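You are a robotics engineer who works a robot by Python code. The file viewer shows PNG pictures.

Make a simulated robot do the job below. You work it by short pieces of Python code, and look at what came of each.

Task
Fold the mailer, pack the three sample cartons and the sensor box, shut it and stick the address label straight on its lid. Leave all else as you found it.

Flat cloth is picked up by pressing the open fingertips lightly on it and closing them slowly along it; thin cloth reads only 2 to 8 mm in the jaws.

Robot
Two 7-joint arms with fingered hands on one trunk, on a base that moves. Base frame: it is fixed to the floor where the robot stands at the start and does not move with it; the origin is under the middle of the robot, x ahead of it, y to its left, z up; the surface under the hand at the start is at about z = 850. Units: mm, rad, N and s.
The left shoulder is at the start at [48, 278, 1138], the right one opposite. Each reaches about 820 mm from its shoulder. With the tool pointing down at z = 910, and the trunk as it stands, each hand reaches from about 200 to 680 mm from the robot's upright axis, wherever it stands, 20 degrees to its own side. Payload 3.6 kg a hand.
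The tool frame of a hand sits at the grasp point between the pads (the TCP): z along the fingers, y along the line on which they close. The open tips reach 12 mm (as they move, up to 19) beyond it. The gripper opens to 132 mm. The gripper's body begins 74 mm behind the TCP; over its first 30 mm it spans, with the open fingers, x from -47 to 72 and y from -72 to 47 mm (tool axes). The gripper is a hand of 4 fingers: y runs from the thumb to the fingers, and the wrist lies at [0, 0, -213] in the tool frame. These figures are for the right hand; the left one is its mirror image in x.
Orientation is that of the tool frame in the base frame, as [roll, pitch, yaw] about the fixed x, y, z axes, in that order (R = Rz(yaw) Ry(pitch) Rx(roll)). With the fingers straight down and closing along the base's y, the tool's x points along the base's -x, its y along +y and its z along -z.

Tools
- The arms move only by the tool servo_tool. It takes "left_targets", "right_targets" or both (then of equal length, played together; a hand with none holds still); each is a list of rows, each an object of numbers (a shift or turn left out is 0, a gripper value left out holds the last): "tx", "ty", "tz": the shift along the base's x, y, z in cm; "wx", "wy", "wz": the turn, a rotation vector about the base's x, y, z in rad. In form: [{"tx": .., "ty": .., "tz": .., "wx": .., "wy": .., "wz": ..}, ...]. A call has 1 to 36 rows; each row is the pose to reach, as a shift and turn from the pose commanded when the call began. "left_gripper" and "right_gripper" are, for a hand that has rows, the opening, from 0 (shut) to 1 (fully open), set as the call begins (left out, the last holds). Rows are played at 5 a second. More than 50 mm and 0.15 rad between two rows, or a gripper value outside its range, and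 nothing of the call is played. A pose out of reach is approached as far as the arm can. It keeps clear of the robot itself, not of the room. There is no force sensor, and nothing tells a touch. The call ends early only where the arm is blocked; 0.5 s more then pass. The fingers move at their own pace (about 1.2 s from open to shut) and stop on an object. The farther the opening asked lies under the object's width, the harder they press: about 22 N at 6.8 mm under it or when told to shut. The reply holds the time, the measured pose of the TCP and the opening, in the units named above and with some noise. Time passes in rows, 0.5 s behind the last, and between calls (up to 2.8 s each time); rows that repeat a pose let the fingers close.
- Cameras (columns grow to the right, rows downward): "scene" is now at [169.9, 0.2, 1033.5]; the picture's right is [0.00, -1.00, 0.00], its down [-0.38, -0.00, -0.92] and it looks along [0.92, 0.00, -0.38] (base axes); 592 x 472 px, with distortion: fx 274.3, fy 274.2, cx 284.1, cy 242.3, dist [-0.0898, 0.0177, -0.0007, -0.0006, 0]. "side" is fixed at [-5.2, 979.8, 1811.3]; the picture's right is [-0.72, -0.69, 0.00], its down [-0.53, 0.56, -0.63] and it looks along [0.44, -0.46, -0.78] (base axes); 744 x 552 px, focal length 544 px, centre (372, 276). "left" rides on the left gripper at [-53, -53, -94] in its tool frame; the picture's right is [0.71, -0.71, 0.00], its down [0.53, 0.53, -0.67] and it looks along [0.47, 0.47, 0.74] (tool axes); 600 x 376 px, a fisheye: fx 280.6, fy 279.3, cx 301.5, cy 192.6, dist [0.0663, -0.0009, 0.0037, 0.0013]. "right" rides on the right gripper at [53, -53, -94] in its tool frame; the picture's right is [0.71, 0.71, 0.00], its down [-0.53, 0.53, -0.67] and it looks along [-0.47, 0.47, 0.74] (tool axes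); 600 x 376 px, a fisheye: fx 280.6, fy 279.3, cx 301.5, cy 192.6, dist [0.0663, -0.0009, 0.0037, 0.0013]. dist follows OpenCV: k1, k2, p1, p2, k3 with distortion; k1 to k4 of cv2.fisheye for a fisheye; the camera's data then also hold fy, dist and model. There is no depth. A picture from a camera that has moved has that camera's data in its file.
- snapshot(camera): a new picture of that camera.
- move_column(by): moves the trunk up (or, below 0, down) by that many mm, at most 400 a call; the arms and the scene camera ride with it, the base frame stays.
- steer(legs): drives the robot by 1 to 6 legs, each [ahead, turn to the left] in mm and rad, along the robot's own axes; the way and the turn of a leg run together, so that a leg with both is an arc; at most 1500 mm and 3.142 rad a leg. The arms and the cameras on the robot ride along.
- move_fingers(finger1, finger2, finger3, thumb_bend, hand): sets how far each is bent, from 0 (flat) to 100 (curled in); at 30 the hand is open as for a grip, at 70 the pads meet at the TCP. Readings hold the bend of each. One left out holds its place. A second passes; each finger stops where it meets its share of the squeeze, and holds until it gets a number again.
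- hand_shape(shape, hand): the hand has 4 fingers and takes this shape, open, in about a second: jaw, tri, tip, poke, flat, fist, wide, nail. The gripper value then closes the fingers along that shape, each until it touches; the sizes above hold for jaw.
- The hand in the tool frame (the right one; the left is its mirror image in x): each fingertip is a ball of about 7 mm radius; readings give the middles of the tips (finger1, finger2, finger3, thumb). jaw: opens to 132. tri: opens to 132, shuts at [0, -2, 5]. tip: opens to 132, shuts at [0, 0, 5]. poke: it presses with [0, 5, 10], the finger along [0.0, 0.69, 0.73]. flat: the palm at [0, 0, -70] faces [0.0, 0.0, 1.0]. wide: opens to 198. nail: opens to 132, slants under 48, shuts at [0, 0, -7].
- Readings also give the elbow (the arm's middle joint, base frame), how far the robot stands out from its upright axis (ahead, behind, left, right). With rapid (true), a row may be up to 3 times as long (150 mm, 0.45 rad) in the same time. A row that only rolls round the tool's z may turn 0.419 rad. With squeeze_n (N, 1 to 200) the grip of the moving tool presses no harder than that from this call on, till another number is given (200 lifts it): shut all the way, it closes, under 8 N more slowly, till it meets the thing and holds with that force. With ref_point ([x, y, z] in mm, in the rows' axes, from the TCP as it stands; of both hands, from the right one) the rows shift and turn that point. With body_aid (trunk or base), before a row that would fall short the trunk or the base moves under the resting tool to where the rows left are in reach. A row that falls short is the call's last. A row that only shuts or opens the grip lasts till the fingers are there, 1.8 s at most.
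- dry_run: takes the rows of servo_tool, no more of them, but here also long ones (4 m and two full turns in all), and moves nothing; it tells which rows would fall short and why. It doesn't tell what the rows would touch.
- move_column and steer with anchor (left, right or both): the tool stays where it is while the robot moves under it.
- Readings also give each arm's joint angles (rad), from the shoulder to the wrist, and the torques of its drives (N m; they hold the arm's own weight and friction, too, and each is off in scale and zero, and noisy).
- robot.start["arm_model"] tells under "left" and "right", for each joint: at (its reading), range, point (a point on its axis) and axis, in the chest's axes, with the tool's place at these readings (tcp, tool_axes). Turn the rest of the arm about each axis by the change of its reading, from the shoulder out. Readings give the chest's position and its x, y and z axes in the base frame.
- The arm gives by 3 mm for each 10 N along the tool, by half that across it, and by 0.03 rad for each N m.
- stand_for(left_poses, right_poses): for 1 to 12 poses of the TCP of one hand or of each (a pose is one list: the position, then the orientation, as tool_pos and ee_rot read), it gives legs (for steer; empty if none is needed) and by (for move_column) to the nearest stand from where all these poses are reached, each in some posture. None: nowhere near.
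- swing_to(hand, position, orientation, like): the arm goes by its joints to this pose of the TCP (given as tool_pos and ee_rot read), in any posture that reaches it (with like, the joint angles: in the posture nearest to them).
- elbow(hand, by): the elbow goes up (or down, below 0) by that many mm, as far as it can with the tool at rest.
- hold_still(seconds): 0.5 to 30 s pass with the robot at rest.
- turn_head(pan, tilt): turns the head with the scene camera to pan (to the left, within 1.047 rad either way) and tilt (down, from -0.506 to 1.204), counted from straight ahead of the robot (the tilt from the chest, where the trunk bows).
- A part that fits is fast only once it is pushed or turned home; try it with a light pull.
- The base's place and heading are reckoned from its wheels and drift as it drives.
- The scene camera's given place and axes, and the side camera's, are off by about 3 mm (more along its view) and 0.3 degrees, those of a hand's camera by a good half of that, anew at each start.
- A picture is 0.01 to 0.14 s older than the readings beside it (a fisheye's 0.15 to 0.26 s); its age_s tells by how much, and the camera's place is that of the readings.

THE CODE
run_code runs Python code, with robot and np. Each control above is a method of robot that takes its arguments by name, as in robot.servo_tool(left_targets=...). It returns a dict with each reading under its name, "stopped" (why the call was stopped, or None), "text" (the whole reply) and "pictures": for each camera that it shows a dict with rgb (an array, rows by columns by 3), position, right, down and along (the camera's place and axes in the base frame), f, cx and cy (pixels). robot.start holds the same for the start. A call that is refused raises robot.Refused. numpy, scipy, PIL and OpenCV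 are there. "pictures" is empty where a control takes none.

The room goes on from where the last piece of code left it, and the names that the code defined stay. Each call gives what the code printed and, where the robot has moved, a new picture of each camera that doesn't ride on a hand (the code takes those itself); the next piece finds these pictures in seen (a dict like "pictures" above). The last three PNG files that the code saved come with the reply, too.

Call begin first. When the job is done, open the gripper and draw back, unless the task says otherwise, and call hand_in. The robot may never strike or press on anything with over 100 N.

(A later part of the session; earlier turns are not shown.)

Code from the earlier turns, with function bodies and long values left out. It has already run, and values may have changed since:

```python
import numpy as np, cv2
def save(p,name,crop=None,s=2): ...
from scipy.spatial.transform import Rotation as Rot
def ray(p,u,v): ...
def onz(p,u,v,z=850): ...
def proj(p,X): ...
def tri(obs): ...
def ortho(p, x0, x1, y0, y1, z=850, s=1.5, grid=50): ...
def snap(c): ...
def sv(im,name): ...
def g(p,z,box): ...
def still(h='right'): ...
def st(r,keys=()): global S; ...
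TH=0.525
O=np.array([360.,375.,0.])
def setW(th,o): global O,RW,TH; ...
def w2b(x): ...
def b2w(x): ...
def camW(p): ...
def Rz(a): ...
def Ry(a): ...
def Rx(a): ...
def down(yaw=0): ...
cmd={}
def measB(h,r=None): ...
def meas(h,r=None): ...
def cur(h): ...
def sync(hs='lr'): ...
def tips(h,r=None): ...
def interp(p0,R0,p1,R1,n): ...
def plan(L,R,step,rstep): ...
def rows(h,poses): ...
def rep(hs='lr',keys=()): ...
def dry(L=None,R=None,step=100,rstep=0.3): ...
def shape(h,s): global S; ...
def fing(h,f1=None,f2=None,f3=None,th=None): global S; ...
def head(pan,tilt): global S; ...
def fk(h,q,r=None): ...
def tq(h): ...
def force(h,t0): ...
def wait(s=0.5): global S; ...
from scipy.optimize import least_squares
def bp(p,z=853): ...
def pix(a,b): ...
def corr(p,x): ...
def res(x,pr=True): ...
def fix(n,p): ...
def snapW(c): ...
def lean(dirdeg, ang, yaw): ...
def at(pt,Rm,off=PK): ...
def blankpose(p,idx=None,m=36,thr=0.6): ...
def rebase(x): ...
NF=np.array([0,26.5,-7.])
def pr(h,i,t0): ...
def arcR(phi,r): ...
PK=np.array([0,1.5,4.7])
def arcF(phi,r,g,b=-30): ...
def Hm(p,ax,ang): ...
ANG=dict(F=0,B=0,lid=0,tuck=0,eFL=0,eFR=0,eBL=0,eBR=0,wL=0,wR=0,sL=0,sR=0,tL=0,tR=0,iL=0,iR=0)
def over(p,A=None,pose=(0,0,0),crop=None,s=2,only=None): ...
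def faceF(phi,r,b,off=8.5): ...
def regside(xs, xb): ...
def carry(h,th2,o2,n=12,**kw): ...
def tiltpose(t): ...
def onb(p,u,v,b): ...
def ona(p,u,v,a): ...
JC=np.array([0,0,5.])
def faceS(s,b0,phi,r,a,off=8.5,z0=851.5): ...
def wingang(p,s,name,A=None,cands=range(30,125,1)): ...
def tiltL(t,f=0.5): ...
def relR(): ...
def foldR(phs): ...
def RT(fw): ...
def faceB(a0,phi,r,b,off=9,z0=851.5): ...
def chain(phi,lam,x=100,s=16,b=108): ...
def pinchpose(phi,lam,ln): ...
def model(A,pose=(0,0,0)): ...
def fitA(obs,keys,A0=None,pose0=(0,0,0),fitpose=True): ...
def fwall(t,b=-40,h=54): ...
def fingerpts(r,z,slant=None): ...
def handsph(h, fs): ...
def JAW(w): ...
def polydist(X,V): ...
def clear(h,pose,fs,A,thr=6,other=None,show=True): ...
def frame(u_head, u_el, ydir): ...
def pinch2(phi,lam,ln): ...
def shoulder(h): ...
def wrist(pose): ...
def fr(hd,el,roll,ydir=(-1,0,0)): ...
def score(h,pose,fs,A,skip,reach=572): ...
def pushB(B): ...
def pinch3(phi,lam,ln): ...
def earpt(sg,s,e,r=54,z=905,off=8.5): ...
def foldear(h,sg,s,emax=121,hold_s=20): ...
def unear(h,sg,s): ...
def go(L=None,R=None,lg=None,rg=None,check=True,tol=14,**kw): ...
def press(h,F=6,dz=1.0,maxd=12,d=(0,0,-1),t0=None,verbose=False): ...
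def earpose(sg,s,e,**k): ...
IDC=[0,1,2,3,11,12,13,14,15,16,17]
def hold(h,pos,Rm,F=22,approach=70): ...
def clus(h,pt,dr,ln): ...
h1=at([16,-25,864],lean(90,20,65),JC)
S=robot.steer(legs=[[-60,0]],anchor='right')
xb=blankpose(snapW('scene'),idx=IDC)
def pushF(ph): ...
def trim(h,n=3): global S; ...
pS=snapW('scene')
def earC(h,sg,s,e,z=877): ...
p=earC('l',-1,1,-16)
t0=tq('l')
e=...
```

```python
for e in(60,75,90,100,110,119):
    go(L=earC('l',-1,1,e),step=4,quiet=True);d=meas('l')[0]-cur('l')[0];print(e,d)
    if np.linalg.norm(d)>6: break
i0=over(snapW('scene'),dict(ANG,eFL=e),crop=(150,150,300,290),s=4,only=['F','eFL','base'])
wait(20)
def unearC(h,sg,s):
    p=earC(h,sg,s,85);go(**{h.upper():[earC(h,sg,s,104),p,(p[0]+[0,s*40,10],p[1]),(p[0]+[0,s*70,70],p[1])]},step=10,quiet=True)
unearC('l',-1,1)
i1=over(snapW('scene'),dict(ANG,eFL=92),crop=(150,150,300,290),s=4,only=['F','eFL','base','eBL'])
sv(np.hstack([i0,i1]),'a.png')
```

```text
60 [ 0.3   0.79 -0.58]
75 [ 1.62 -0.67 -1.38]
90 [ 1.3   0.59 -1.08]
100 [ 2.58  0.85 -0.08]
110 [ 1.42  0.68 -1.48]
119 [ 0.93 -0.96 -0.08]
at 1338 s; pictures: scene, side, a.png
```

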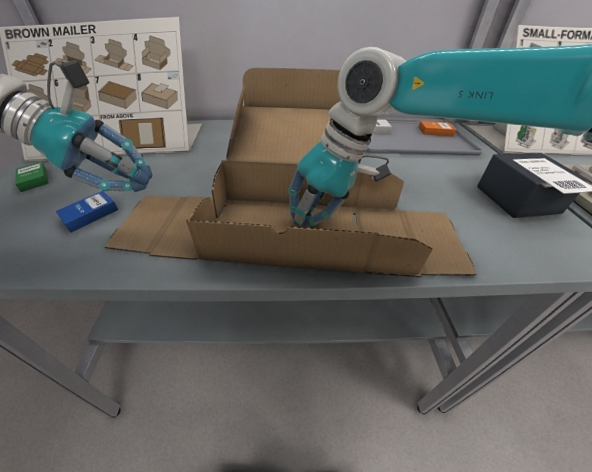

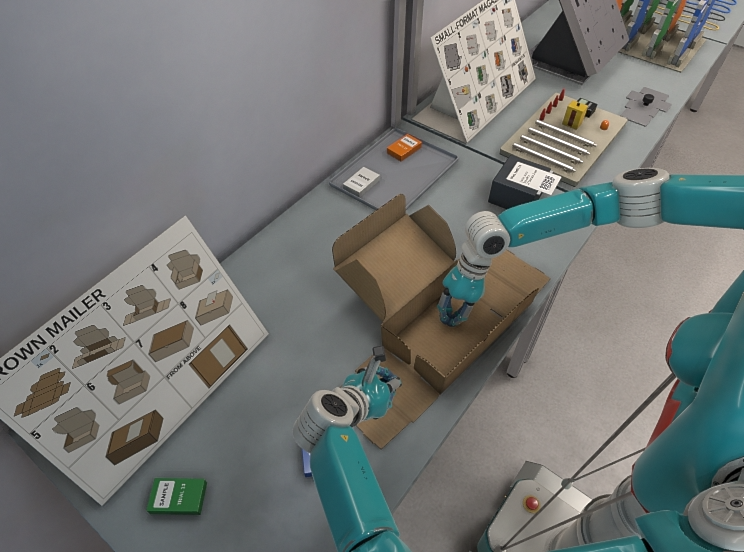

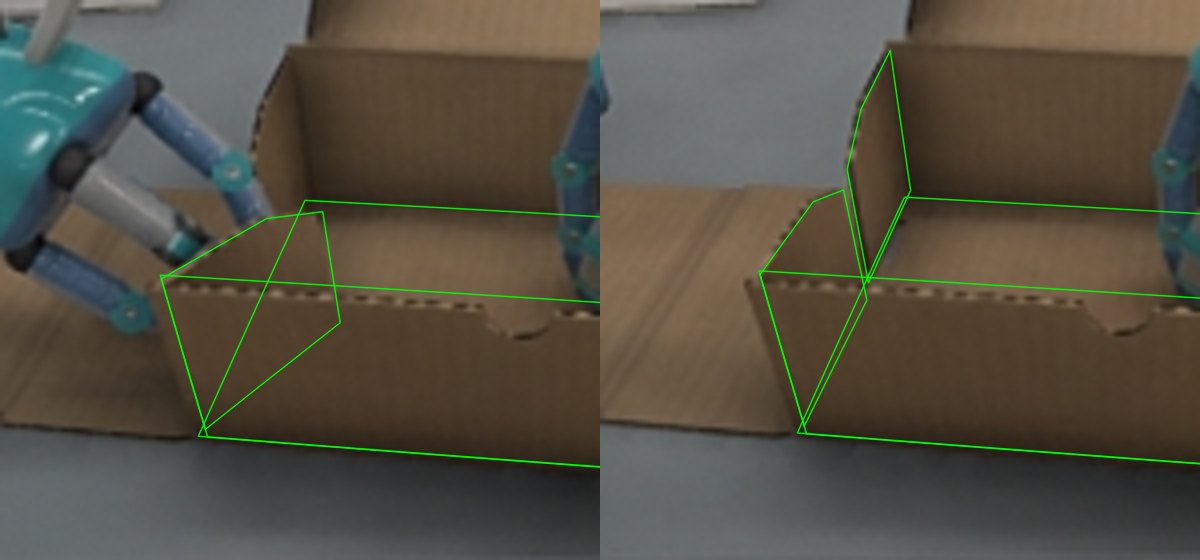

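```python
ANG.update(F=85,eFL=91,eBL=91)
go(L=([-40,270,1000],down(100)),quiet=True)
shape('l','nail');go(L=([0,268,960],down(0)),lg=0.3,hold=3)
xb=blankpose(snapW('scene'),idx=IDC);xs=blankpose(snapW('side'),idx=IDC)
pl=snapW('left');save(pl,'b.png',s=1.5)
sv(ortho(snapW('scene'),-120,200,100,480,z=853,s=2),'a.png')
```

```text
l [  0.5 269.1 960.3] err [0.5 1.1 0.3] rerr [-0.  -0.2 -0. ] w 39.0 q [ 1.3   0.87 -1.44  1.38 -1.58  1.28 -0.91]
blank pose [-0.04  0.22 -0.01] n 6 med res 1.1971305121533895
blank pose [ 0.11 -2.95 -0.04] n 4 med res 0.5604305210431946
at 1347 s; pictures: scene, side, b.png, a.png
```

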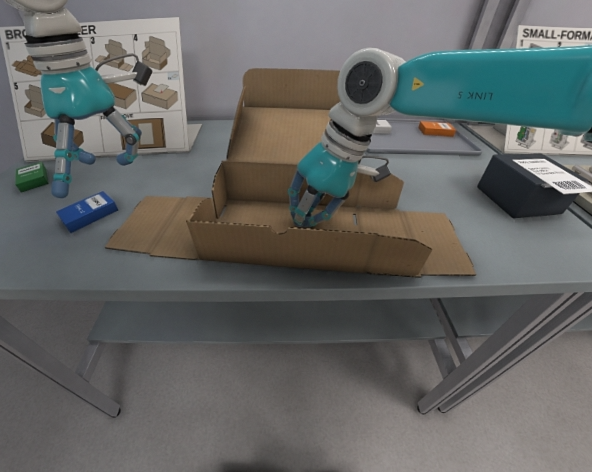

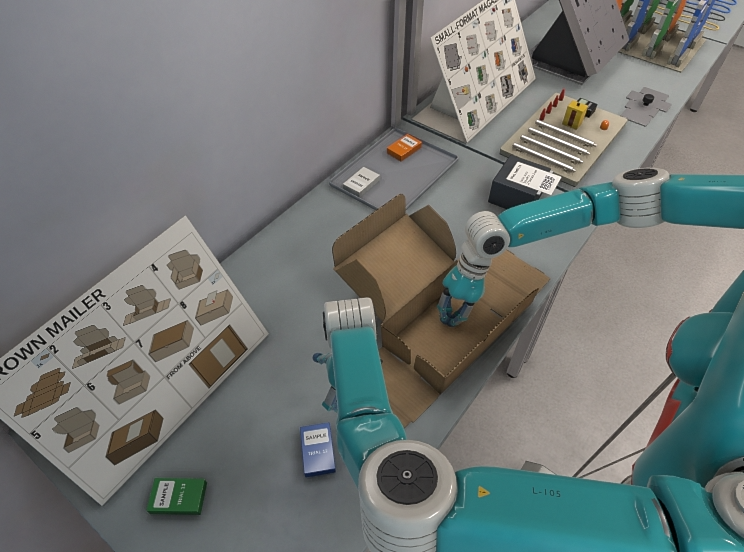

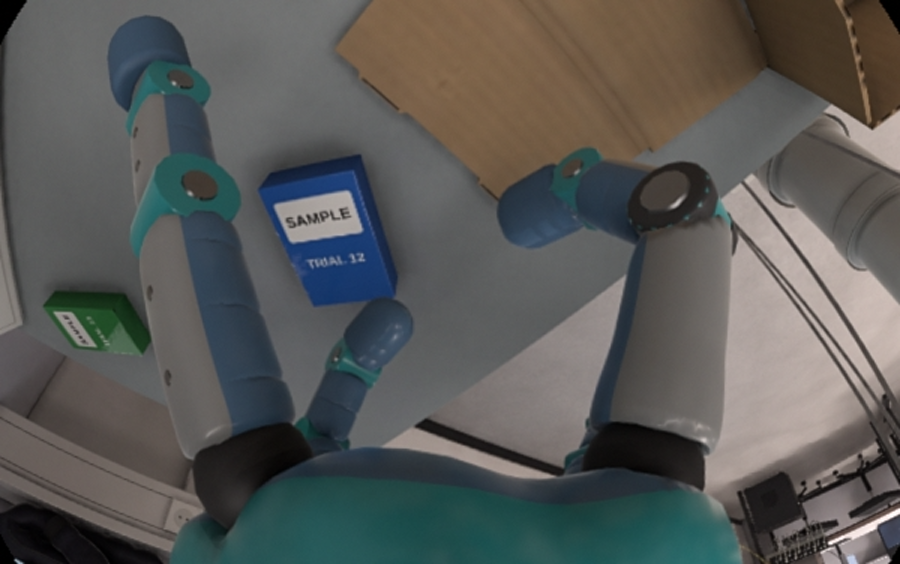

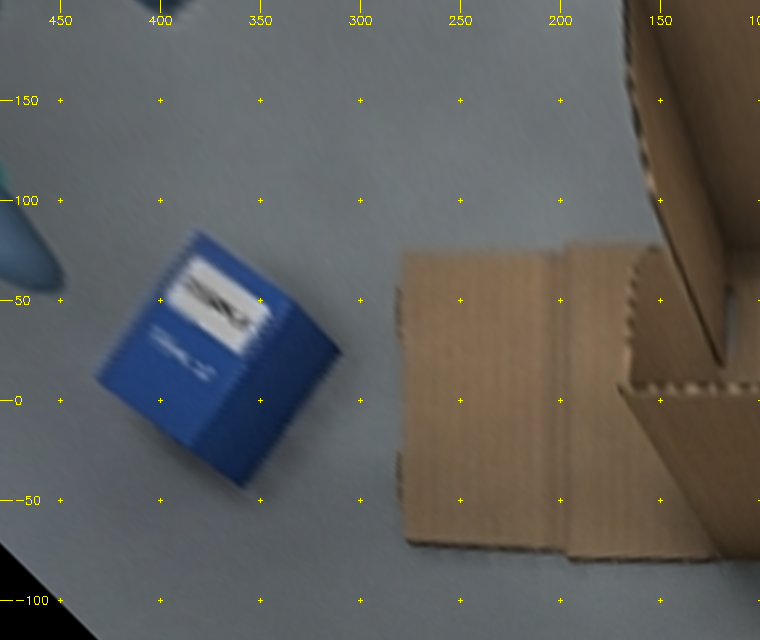

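```python
def nailup(h,s,a=-8,edge=276):
    H=h.upper();yaw=0 if s>0 else 180
    LN=lambda ln: lean(-90*s,ln,yaw)
    go(**{H:at([a,s*(edge+13),890],LN(6),NF)},quiet=True)
    go(**{H:at([a,s*(edge+13),864],LN(6),NF)},step=10,hold=1,quiet=True);trim(h)
    go(**{H:at([a,s*(edge+13),861],LN(6),NF)},quiet=True)
    t0=tq(h)
    go(**{H:at([a,s*(edge+13),854],LN(6),NF)},step=3,quiet=True);pr(h,1,t0)
    for i in range(11):
        go(**{H:(cur(h)[0]+[0,-2*s,0],None)},quiet=True);pr(h,1,t0)
        if force(h,t0)[1]*s>8: break
    c0=cur(h)[0]+LN(6)@NF;hb=edge-76;r0=s*c0[1]-hb-5.4;print('r0',r0)
    def P(psi,ln):
        ps,g=np.radians([psi,40-(ln-6)]);return at([a,s*(hb+r0*np.cos(ps)+7*np.cos(g)),851.5+r0*np.sin(ps)+7*np.sin(g)],LN(ln),NF)
    go(**{H:[P(3,7),P(7,11),P(11,16),P(16,22),P(22,27),P(30,32),P(40,35)]},step=10,rstep=0.14,quiet=True);pr(h,1,t0)
    return P,t0
P,t0=nailup('l',1,edge=277)
save(snapW('scene'),'a.png',(30,80,290,300),3)
```

```text
trim l [ 1.4   0.74 -1.44]
[ -8.   262.91 849.81] [ -6.02 289.22 856.28] [-1.    0.93  3.33] [-0.3, 25.9, -6.8]
[ -8.   260.91 849.81] [ -6.89 287.8  855.44] [-0.13  1.62  1.91] [-0.3, 25.9, -6.8]
[ -8.   258.91 849.81] [ -8.28 287.05 855.65] [-0.15  1.84  2.58] [-0.3, 26.8, -6.4]
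[ -8.   256.91 849.81] [ -8.16 284.41 856.59] [-0.36  2.36  3.51] [0.2, 26.7, -6.0]
[ -8.   254.91 849.81] [ -6.74 282.9  858.55] [-0.4   2.41  3.57] [-0.5, 27.0, -6.9]
[ -8.   252.91 849.81] [ -7.12 280.6  856.43] [-0.51  2.86  3.27] [-0.5, 27.0, -6.9]
[ -8.   250.91 849.81] [ -7.3  280.52 856.84] [-0.4   4.95  4.39] [0.2, 27.7, -7.2]
[ -8.   248.91 849.81] [ -8.29 280.35 855.94] [-0.83  6.67  5.2 ] [-0.3, 28.8, -5.6]
[ -8.   246.91 849.81] [ -8.37 279.94 856.33] [0.63 9.56 6.47] [-0.3, 28.8, -5.6]
r0 67.59999999999994
[ -8.   233.93 905.75] [ -8.44 264.23 904.66] [ 0.53 11.41  6.21] [0.2, 21.7, -9.9]
at 1360 s; pictures: scene, side, a.png
```

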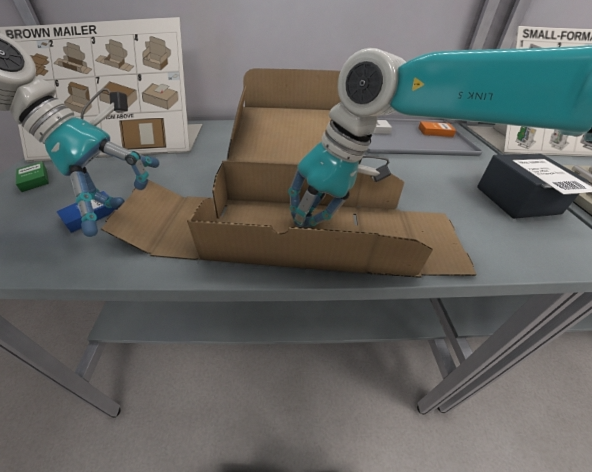

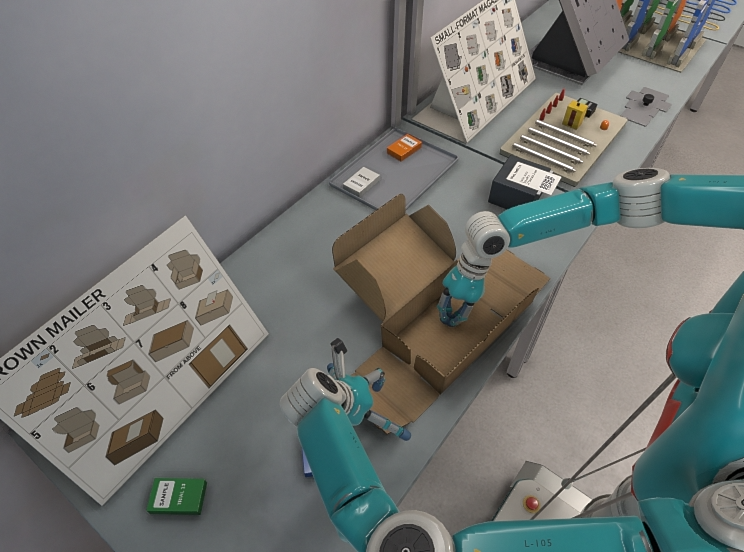

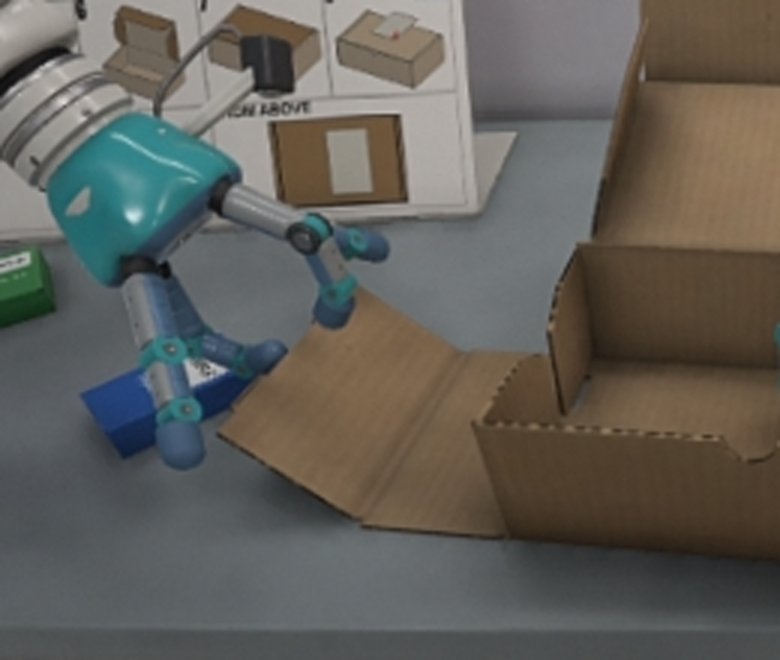

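```python
def nailon(h,s,P,t0,a=-8):
    H=h.upper()
    for psi,dr in((50,1),(60,2),(70,2),(80,1),(92,-2)):
        p=P(psi,35);ps=np.radians(psi)
        go(**{H:(p[0]+dr*np.array([0,s*np.cos(ps),np.sin(ps)]),p[1])},step=6,quiet=True);print(psi,end='');pr(h,1,t0)
nailon('l',1,P,t0)
wait(8)
i0=over(snapW('scene'),dict(ANG,tL=45,iL=45),crop=(80,120,260,280),s=4,only=['sL','tL','iL'])
p0,R0=cur('l');go(L=[(p0+[0,25,2],None),(p0+[0,50,25],None),(p0+[0,60,70],None)],step=10,quiet=True)
i1=over(snapW('scene'),dict(ANG,tL=35,iL=35),crop=(80,120,260,280),s=4,only=['sL','tL','iL'])
sv(np.hstack([i0,i1]),'a.png')
```

```text
50[ -8.   226.24 914.85] [ -7.62 263.56 906.05] [-1.74 12.86  7.04] [0.3, 31.9, -5.7]
60[ -8.   216.95 922.58] [ -7.05 239.12 922.66] [-0.47  4.86  4.79] [-0.5, 19.1, -9.6]
70[ -8.   205.95 927.7 ] [ -7.11 234.27 923.8 ] [-2.23  6.62  9.79] [0.2, 26.5, -7.7]
80[ -8.   194.06 929.86] [ -7.35 216.65 928.86] [-2.02  4.37 11.62] [-0.5, 24.1, -7.0]
92[ -8.   179.86 927.86] [ -6.9  212.99 908.51] [ 0.83  2.17 -1.11] [-0.2, 38.1, -2.1]
at 1378 s; pictures: scene, side, a.png
```

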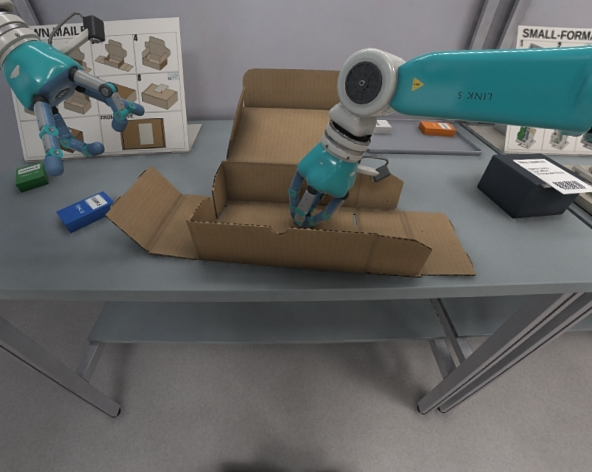

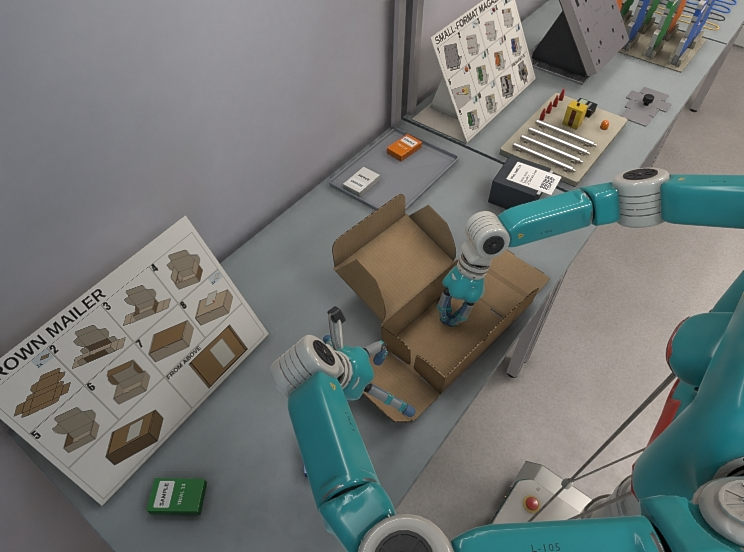

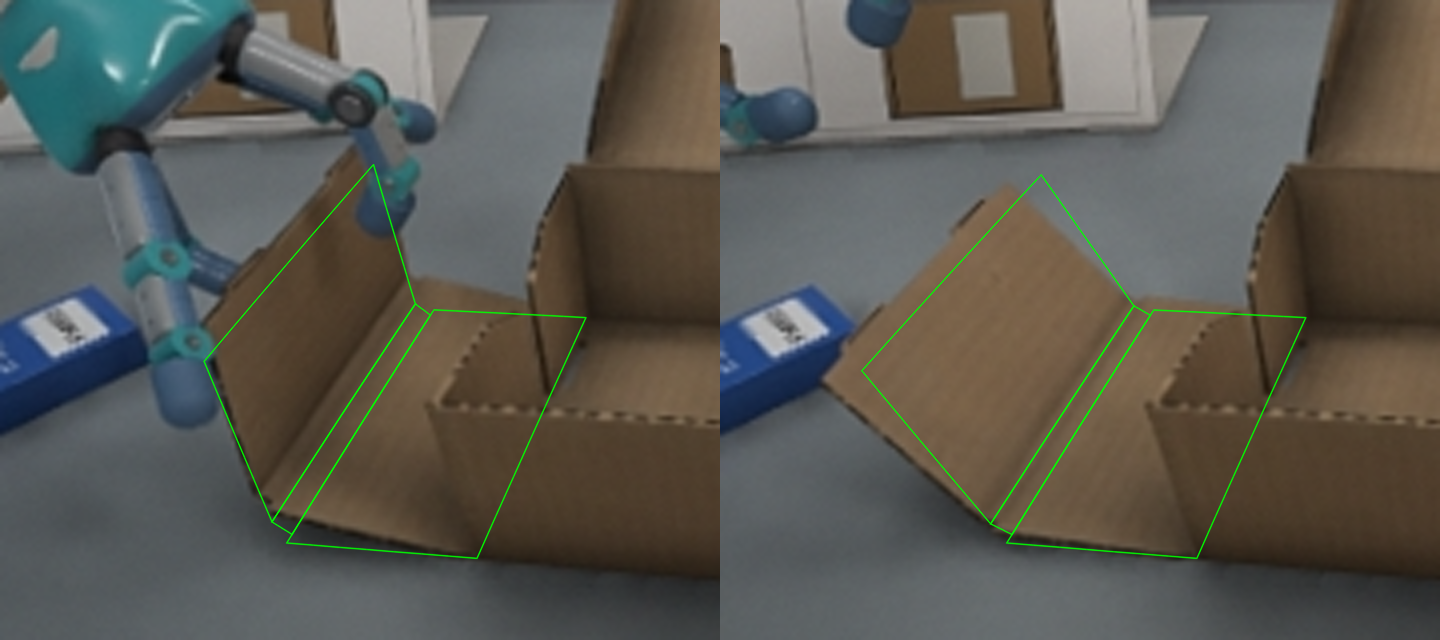

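```python
def sidept(s,sig,f,r,off,a=-8):
    d=lambda t:np.array([np.cos(np.radians(t)),np.sin(np.radians(t))])
    q=np.array([120,851.5])+74.5*d(sig)+7.5*d(sig+f/2)+r*d(sig+f)+off*d(sig+f-90)
    return np.array([a,s*q[0],q[1]])
def setside(A,s,sig,f):
    n='L' if s>0 else 'R';A=dict(A);A['s'+n]=sig;A['t'+n]=f/2;A['i'+n]=f/2;return A
NAIL=[(95,-8,None),(26.5,-7,70),(95,-8,None),(26.5,-7,70)]
def npose(s,sig,f,r,off=8.5): return at(sidept(s,sig,f,r,off),lean(-90*s,33,0 if s>0 else 180),NF)
NP=[(5,50,46,22),(5,50,46,8.5),(15,54,44,8.5),(25,57,41,8.5),(35,60,37,8.5),(45,62,33,8.5),(55,62,30,8.5)]
for w in NP[::2]:
    print(w,end='');clear('l',npose(1,*w),NAIL,setside(ANG,1,w[0],w[1]),thr=6)
p=npose(1,*NP[0])
go(L=[(p[0]+[0,22,45],p[1]),(p[0]+[0,12,8],p[1]),p],step=12,hold=1)
go(L=[npose(1,*w) for w in NP[1:]],step=4,hold=1)
wait(8)
i0=over(snapW('scene'),setside(ANG,1,52,62),crop=(100,120,280,280),s=4,only=['sL','tL','iL'])
p0,R0=cur('l');go(L=[(p0+[0,20,-8],None),(p0+[0,50,-5],None),(p0+[0,90,30],None),(p0+[0,100,80],None)],step=10,quiet=True)
i1=over(snapW('scene'),setside(ANG,1,40,52),crop=(100,120,280,280),s=4,only=['sL','tL','iL'])
sv(np.hstack([i0,i1]),'a.png')
```

```text
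(5, 50, 46, 22)    {'f1/iL': -3.6, 'f3/iL': 3.0, 'f1tip/iL': 3.1}
(15, 54, 44, 8.5)    {'f2tip/iL': -0.5, 'f1/iL': 3.2}
(35, 60, 37, 8.5)    {'f1/iL': -6.7, 'f2tip/iL': -0.5, 'f1tip/iL': 4.3, 'f3/iL': 4.6}
(55, 62, 30, 8.5)    {'f2tip/iL': -0.5, 'f1tip/iL': 2.3, 'f1/iL': 2.8}
  l [ -7.1 218.7 893.5] err [ 0.9 -0.3 -1.9] rerr [-0.1  0.1  0. ] w 39.0 q [ 0.97  0.82 -1.19  1.18 -1.21  1.07 -1.38]
  l [ -8.8 131.3 959.7] err [-0.8  0.2  0.5] rerr [-0.   0.1 -0. ] w 39.6 q [ 1.13  0.79 -1.25  1.39 -1.26  1.03 -1.05]
at 1400 s; pictures: scene, side, a.png
```

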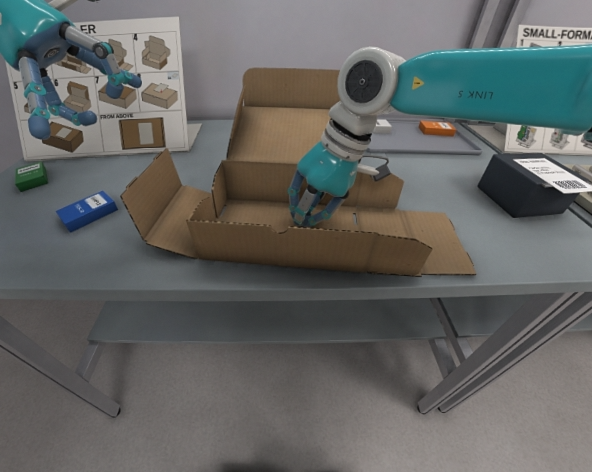

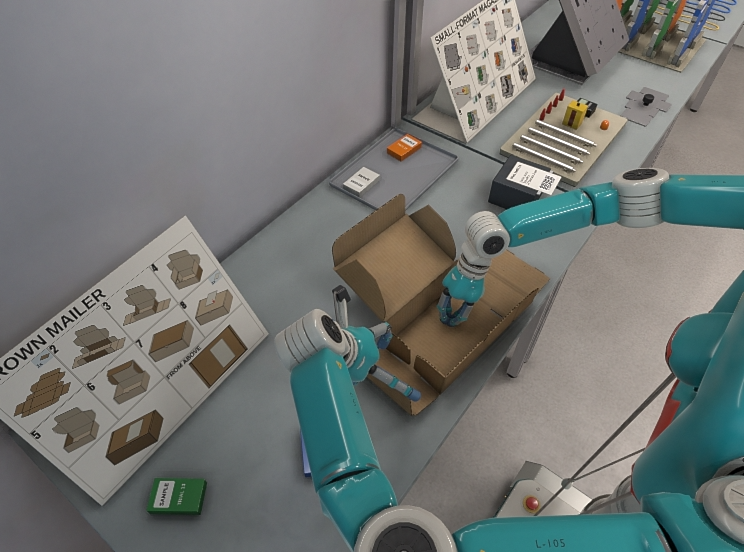

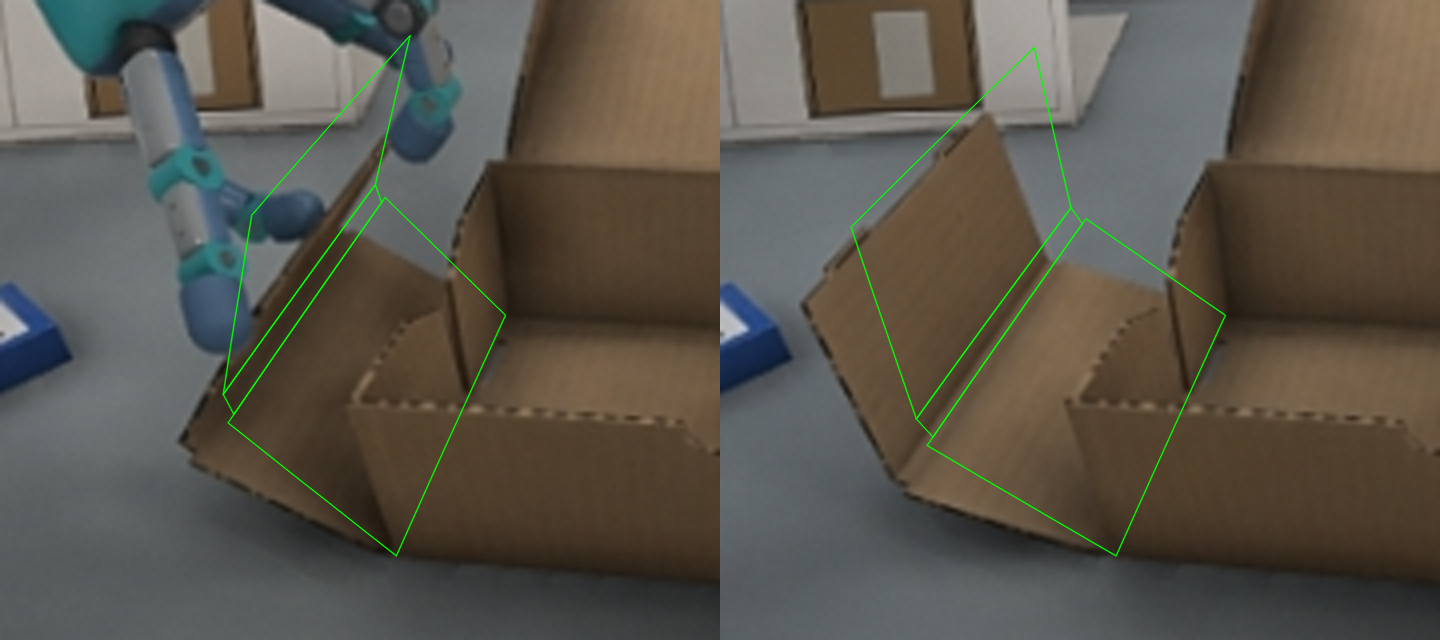

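```python
pS=snapW('scene')
obs=[(pS,'iL',1,(121,196)),(pS,'iL',2,(167,148.5)),(pS,'sL',1,(147,243)),(pS,'sL',2,(186,186))]
def fitside(obs,s,A0):
    n='L' if s>0 else 'R'
    def rs(x):
        P=model(setside(A0,s,*x));return np.concatenate([proj(p,P[k][i])[0]-uv for p,k,i,uv in obs])
    r_=least_squares(rs,[A0['s'+n]+1,A0['t'+n]*2+1]);print('side',r_.x,np.round(r_.fun,1));return r_.x
sg,ff=fitside(obs,1,setside(ANG,1,20,60));ANG=setside(ANG,1,sg,ff)
shape('l','jaw');go(lg=0,hold=4,quiet=True)
def cpose(h,s,sig,f,r,ln,off=12): return clus(h,sidept(s,sig,f,r,off),-90*s,ln)
CP=[(sg,ff,3,60,26),(sg,ff,3,60,12),(30,ff,3,58,12),(42,ff,3,54,12),(55,ff,4,48,12),(68,ff,6,42,12),(80,ff,10,34,12),(90,ff+2,14,26,12)]
for w in CP:
    print(np.round(w),end='');clear('l',cpose('l',1,*w),JAW(0),setside(ANG,1,w[0],w[1]),thr=3,other=('r',cur('r'),JAW(0)))
p=cpose('l',1,*CP[0])
go(L=[([-8,290,990],lean(-90,35,-45)),(p[0]+[0,12,40],p[1]),p],step=20,hold=1);trim('l')
for w in CP[1:5]:
    go(L=cpose('l',1,*w),step=4,hold=1,quiet=True);print(meas('l')[0]-cur('l')[0])
sv(over(snapW('scene'),setside(ANG,1,55,ff),crop=(100,120,280,280),s=4,only=['sL','tL','iL']),'a.png')
```

```text
side [16.79 66.74] [-0.  -0.9 -0.1 -0.6  1.1  1.2  0.8  0.7]
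[17. 67.  3. 60. 26.]    {}
[17. 67.  3. 60. 12.]    {'thtip/iL': 0.0, 'f1tip/iL': 0.0, 'thtip/tL': 2.0, 'f1tip/tL': 2.0}
[30. 67.  3. 58. 12.]    {'thtip/iL': 0.8, 'f1tip/iL': 0.8, 'thtip/tL': 3.0, 'f1tip/tL': 3.0}
[42. 67.  3. 54. 12.]    {'thtip/iL': 1.5, 'f1tip/iL': 1.5}
[55. 67.  4. 48. 12.]    {'thtip/iL': 2.1, 'f1tip/iL': 2.1}
[68. 67.  6. 42. 12.]    {'thtip/iL': 2.7, 'f1tip/iL': 2.7}
[80. 67. 10. 34. 12.]    {'f2tip/iL': 2.9, 'f3tip/iL': 2.9}
[90. 69. 14. 26. 12.]    {'f2tip/iL': 2.5, 'f3tip/iL': 2.5}
  l [-10.1 226.  882.4] err [-2.1 -0.6  1.1] rerr [-0.  -0.  -0.2] w 0.0 q [ 0.82  0.62 -0.89  0.65 -0.9   1.38 -2.7 ]
trim l [-2.16 -0.34  1.04]
[2.09 2.53 0.5 ]
[ 1.78  0.27 -0.39]
[ 2.49 -0.54  0.46]
[1.41 0.49 1.52]
at 1418 s; pictures: scene, side, a.png
```

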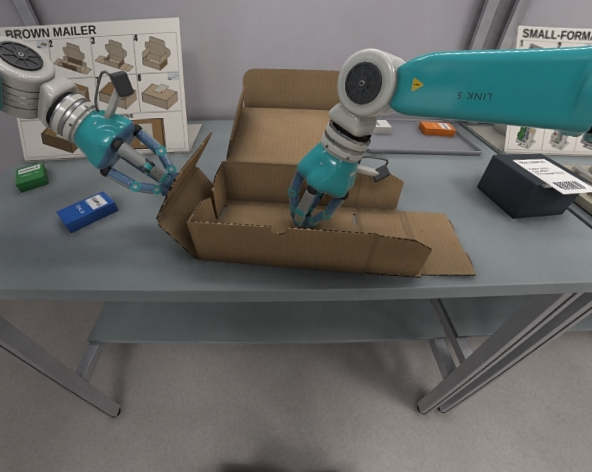

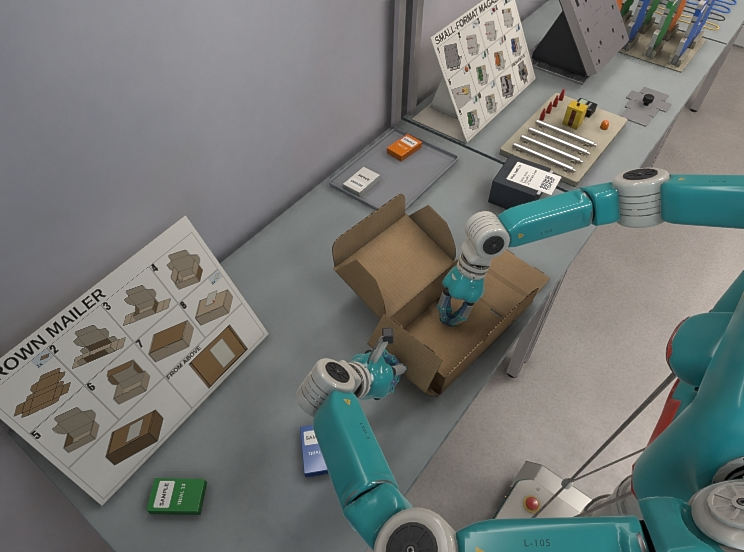

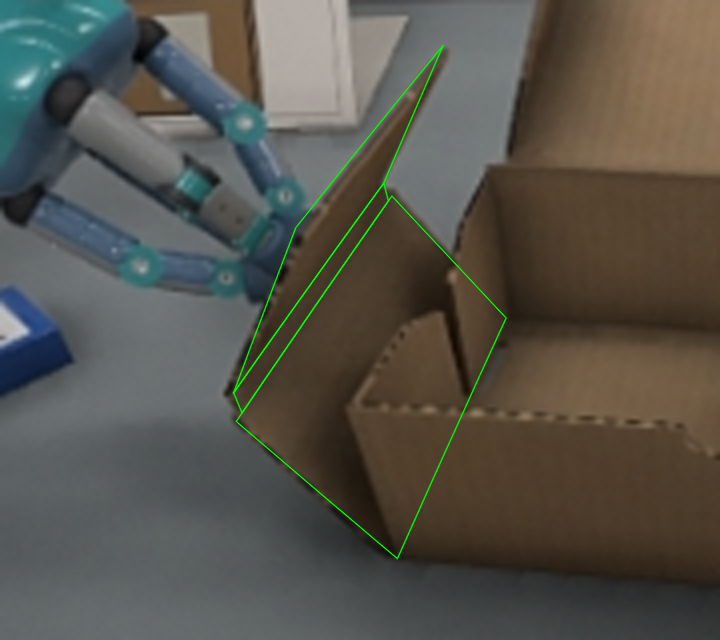

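```python
import inspect
print(JC,PK,NF,TH,O)
ps={c:snapW(c) for c in ['scene','side','left','right']}
A=setside(ANG,1,55,ff)
sv(over(ps['scene'],A,s=2),'a.png');sv(over(ps['left'],A,s=2),'b.png');save(ps['side'],'c.png',s=2)
```

```text
[0. 0. 5.] [0.  1.5 4.7] [ 0.  26.5 -7. ] -0.008024368435426409 [303.38 416.     0.  ]
at 1418 s; pictures: a.png, b.png, c.png
```

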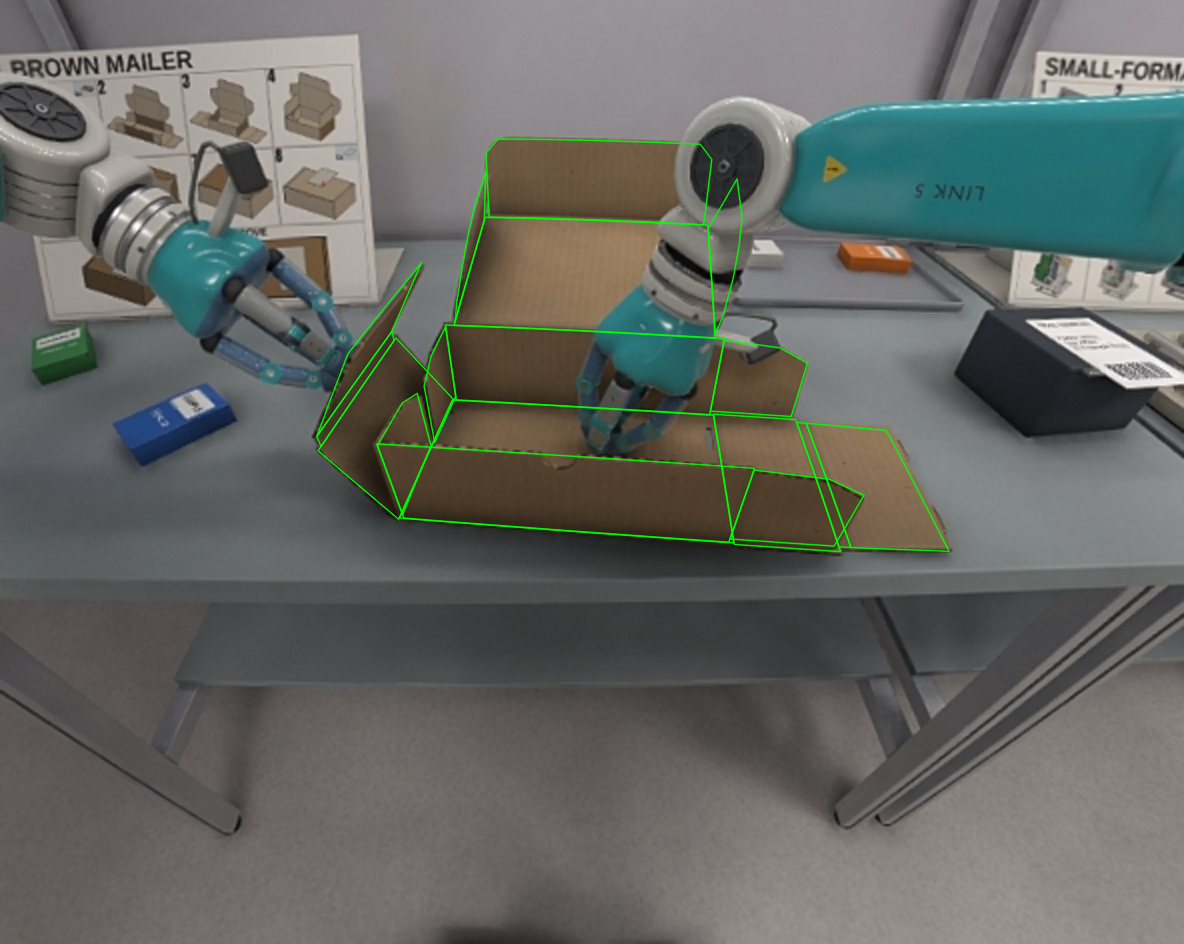

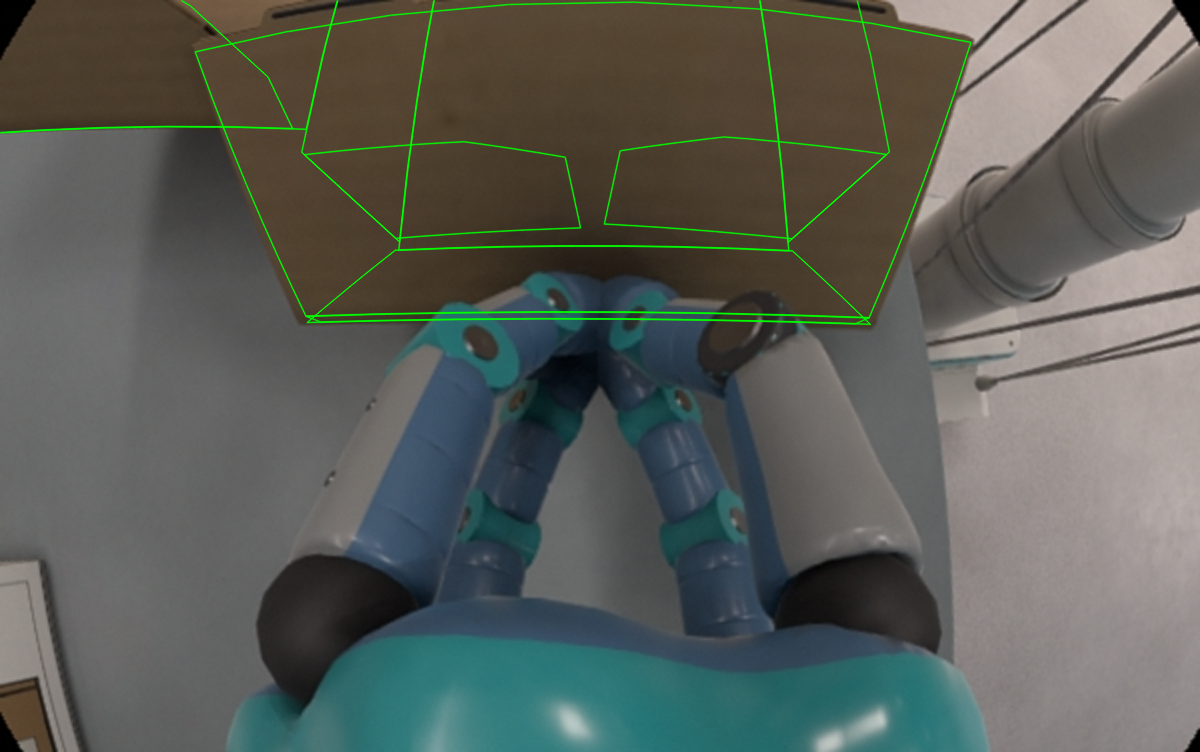

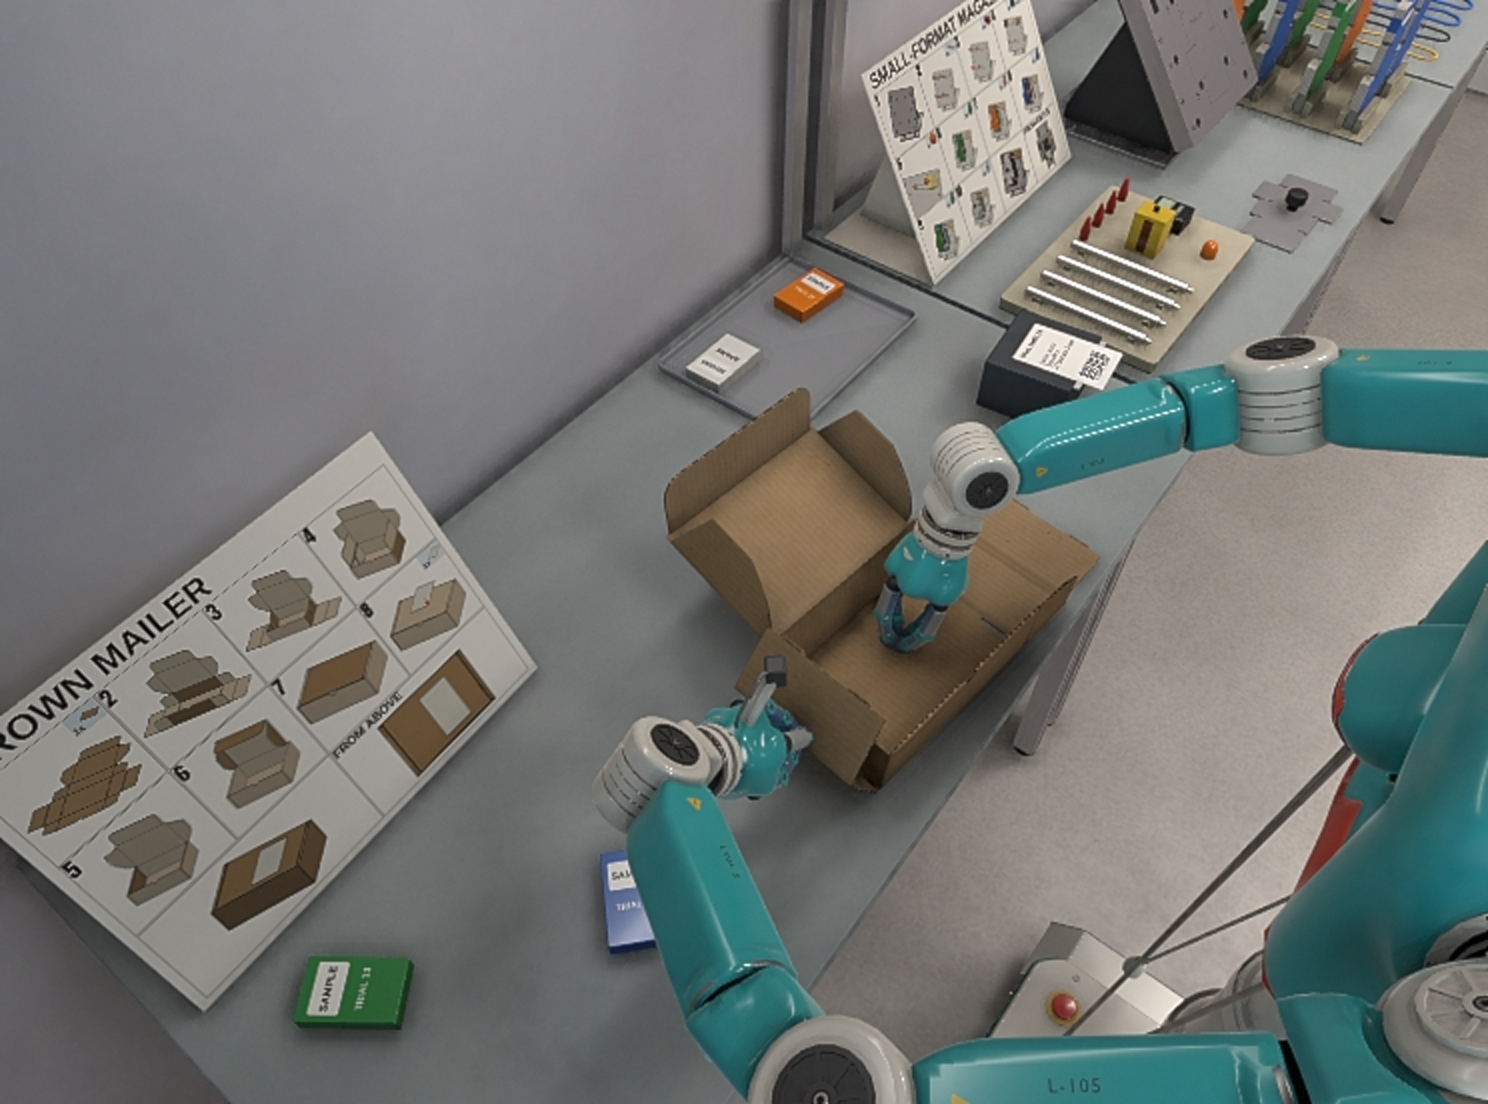

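```python
for w in CP[5:]:
    go(L=cpose('l',1,*w),step=4,quiet=True);print(w,cur('l')[0],meas('l')[0]-cur('l')[0])
ps={c:snapW(c) for c in ['scene','side','left','right']}
A=setside(ANG,1,90,ff+2)
sv(over(ps['scene'],A,crop=(80,60,400,300),s=4),'a.png');sv(over(ps['left'],A,s=2),'b.png');save(ps['side'],'c.png',crop=(300,180,580,420),s=4)
```

```text
(68, np.float64(66.74242230739702), 6, 42, 12) [ -8.   154.07 944.35] [ 1.09 -1.13  0.55]
(80, np.float64(66.74242230739702), 10, 34, 12) [ -8.   130.98 951.42] [3.07 0.39 0.18]
(90, np.float64(68.74242230739702), 14, 26, 12) [ -8.   109.26 952.94] [0.94 0.18 0.06]
at 1422 s; pictures: scene, side, a.png, b.png, c.png
```

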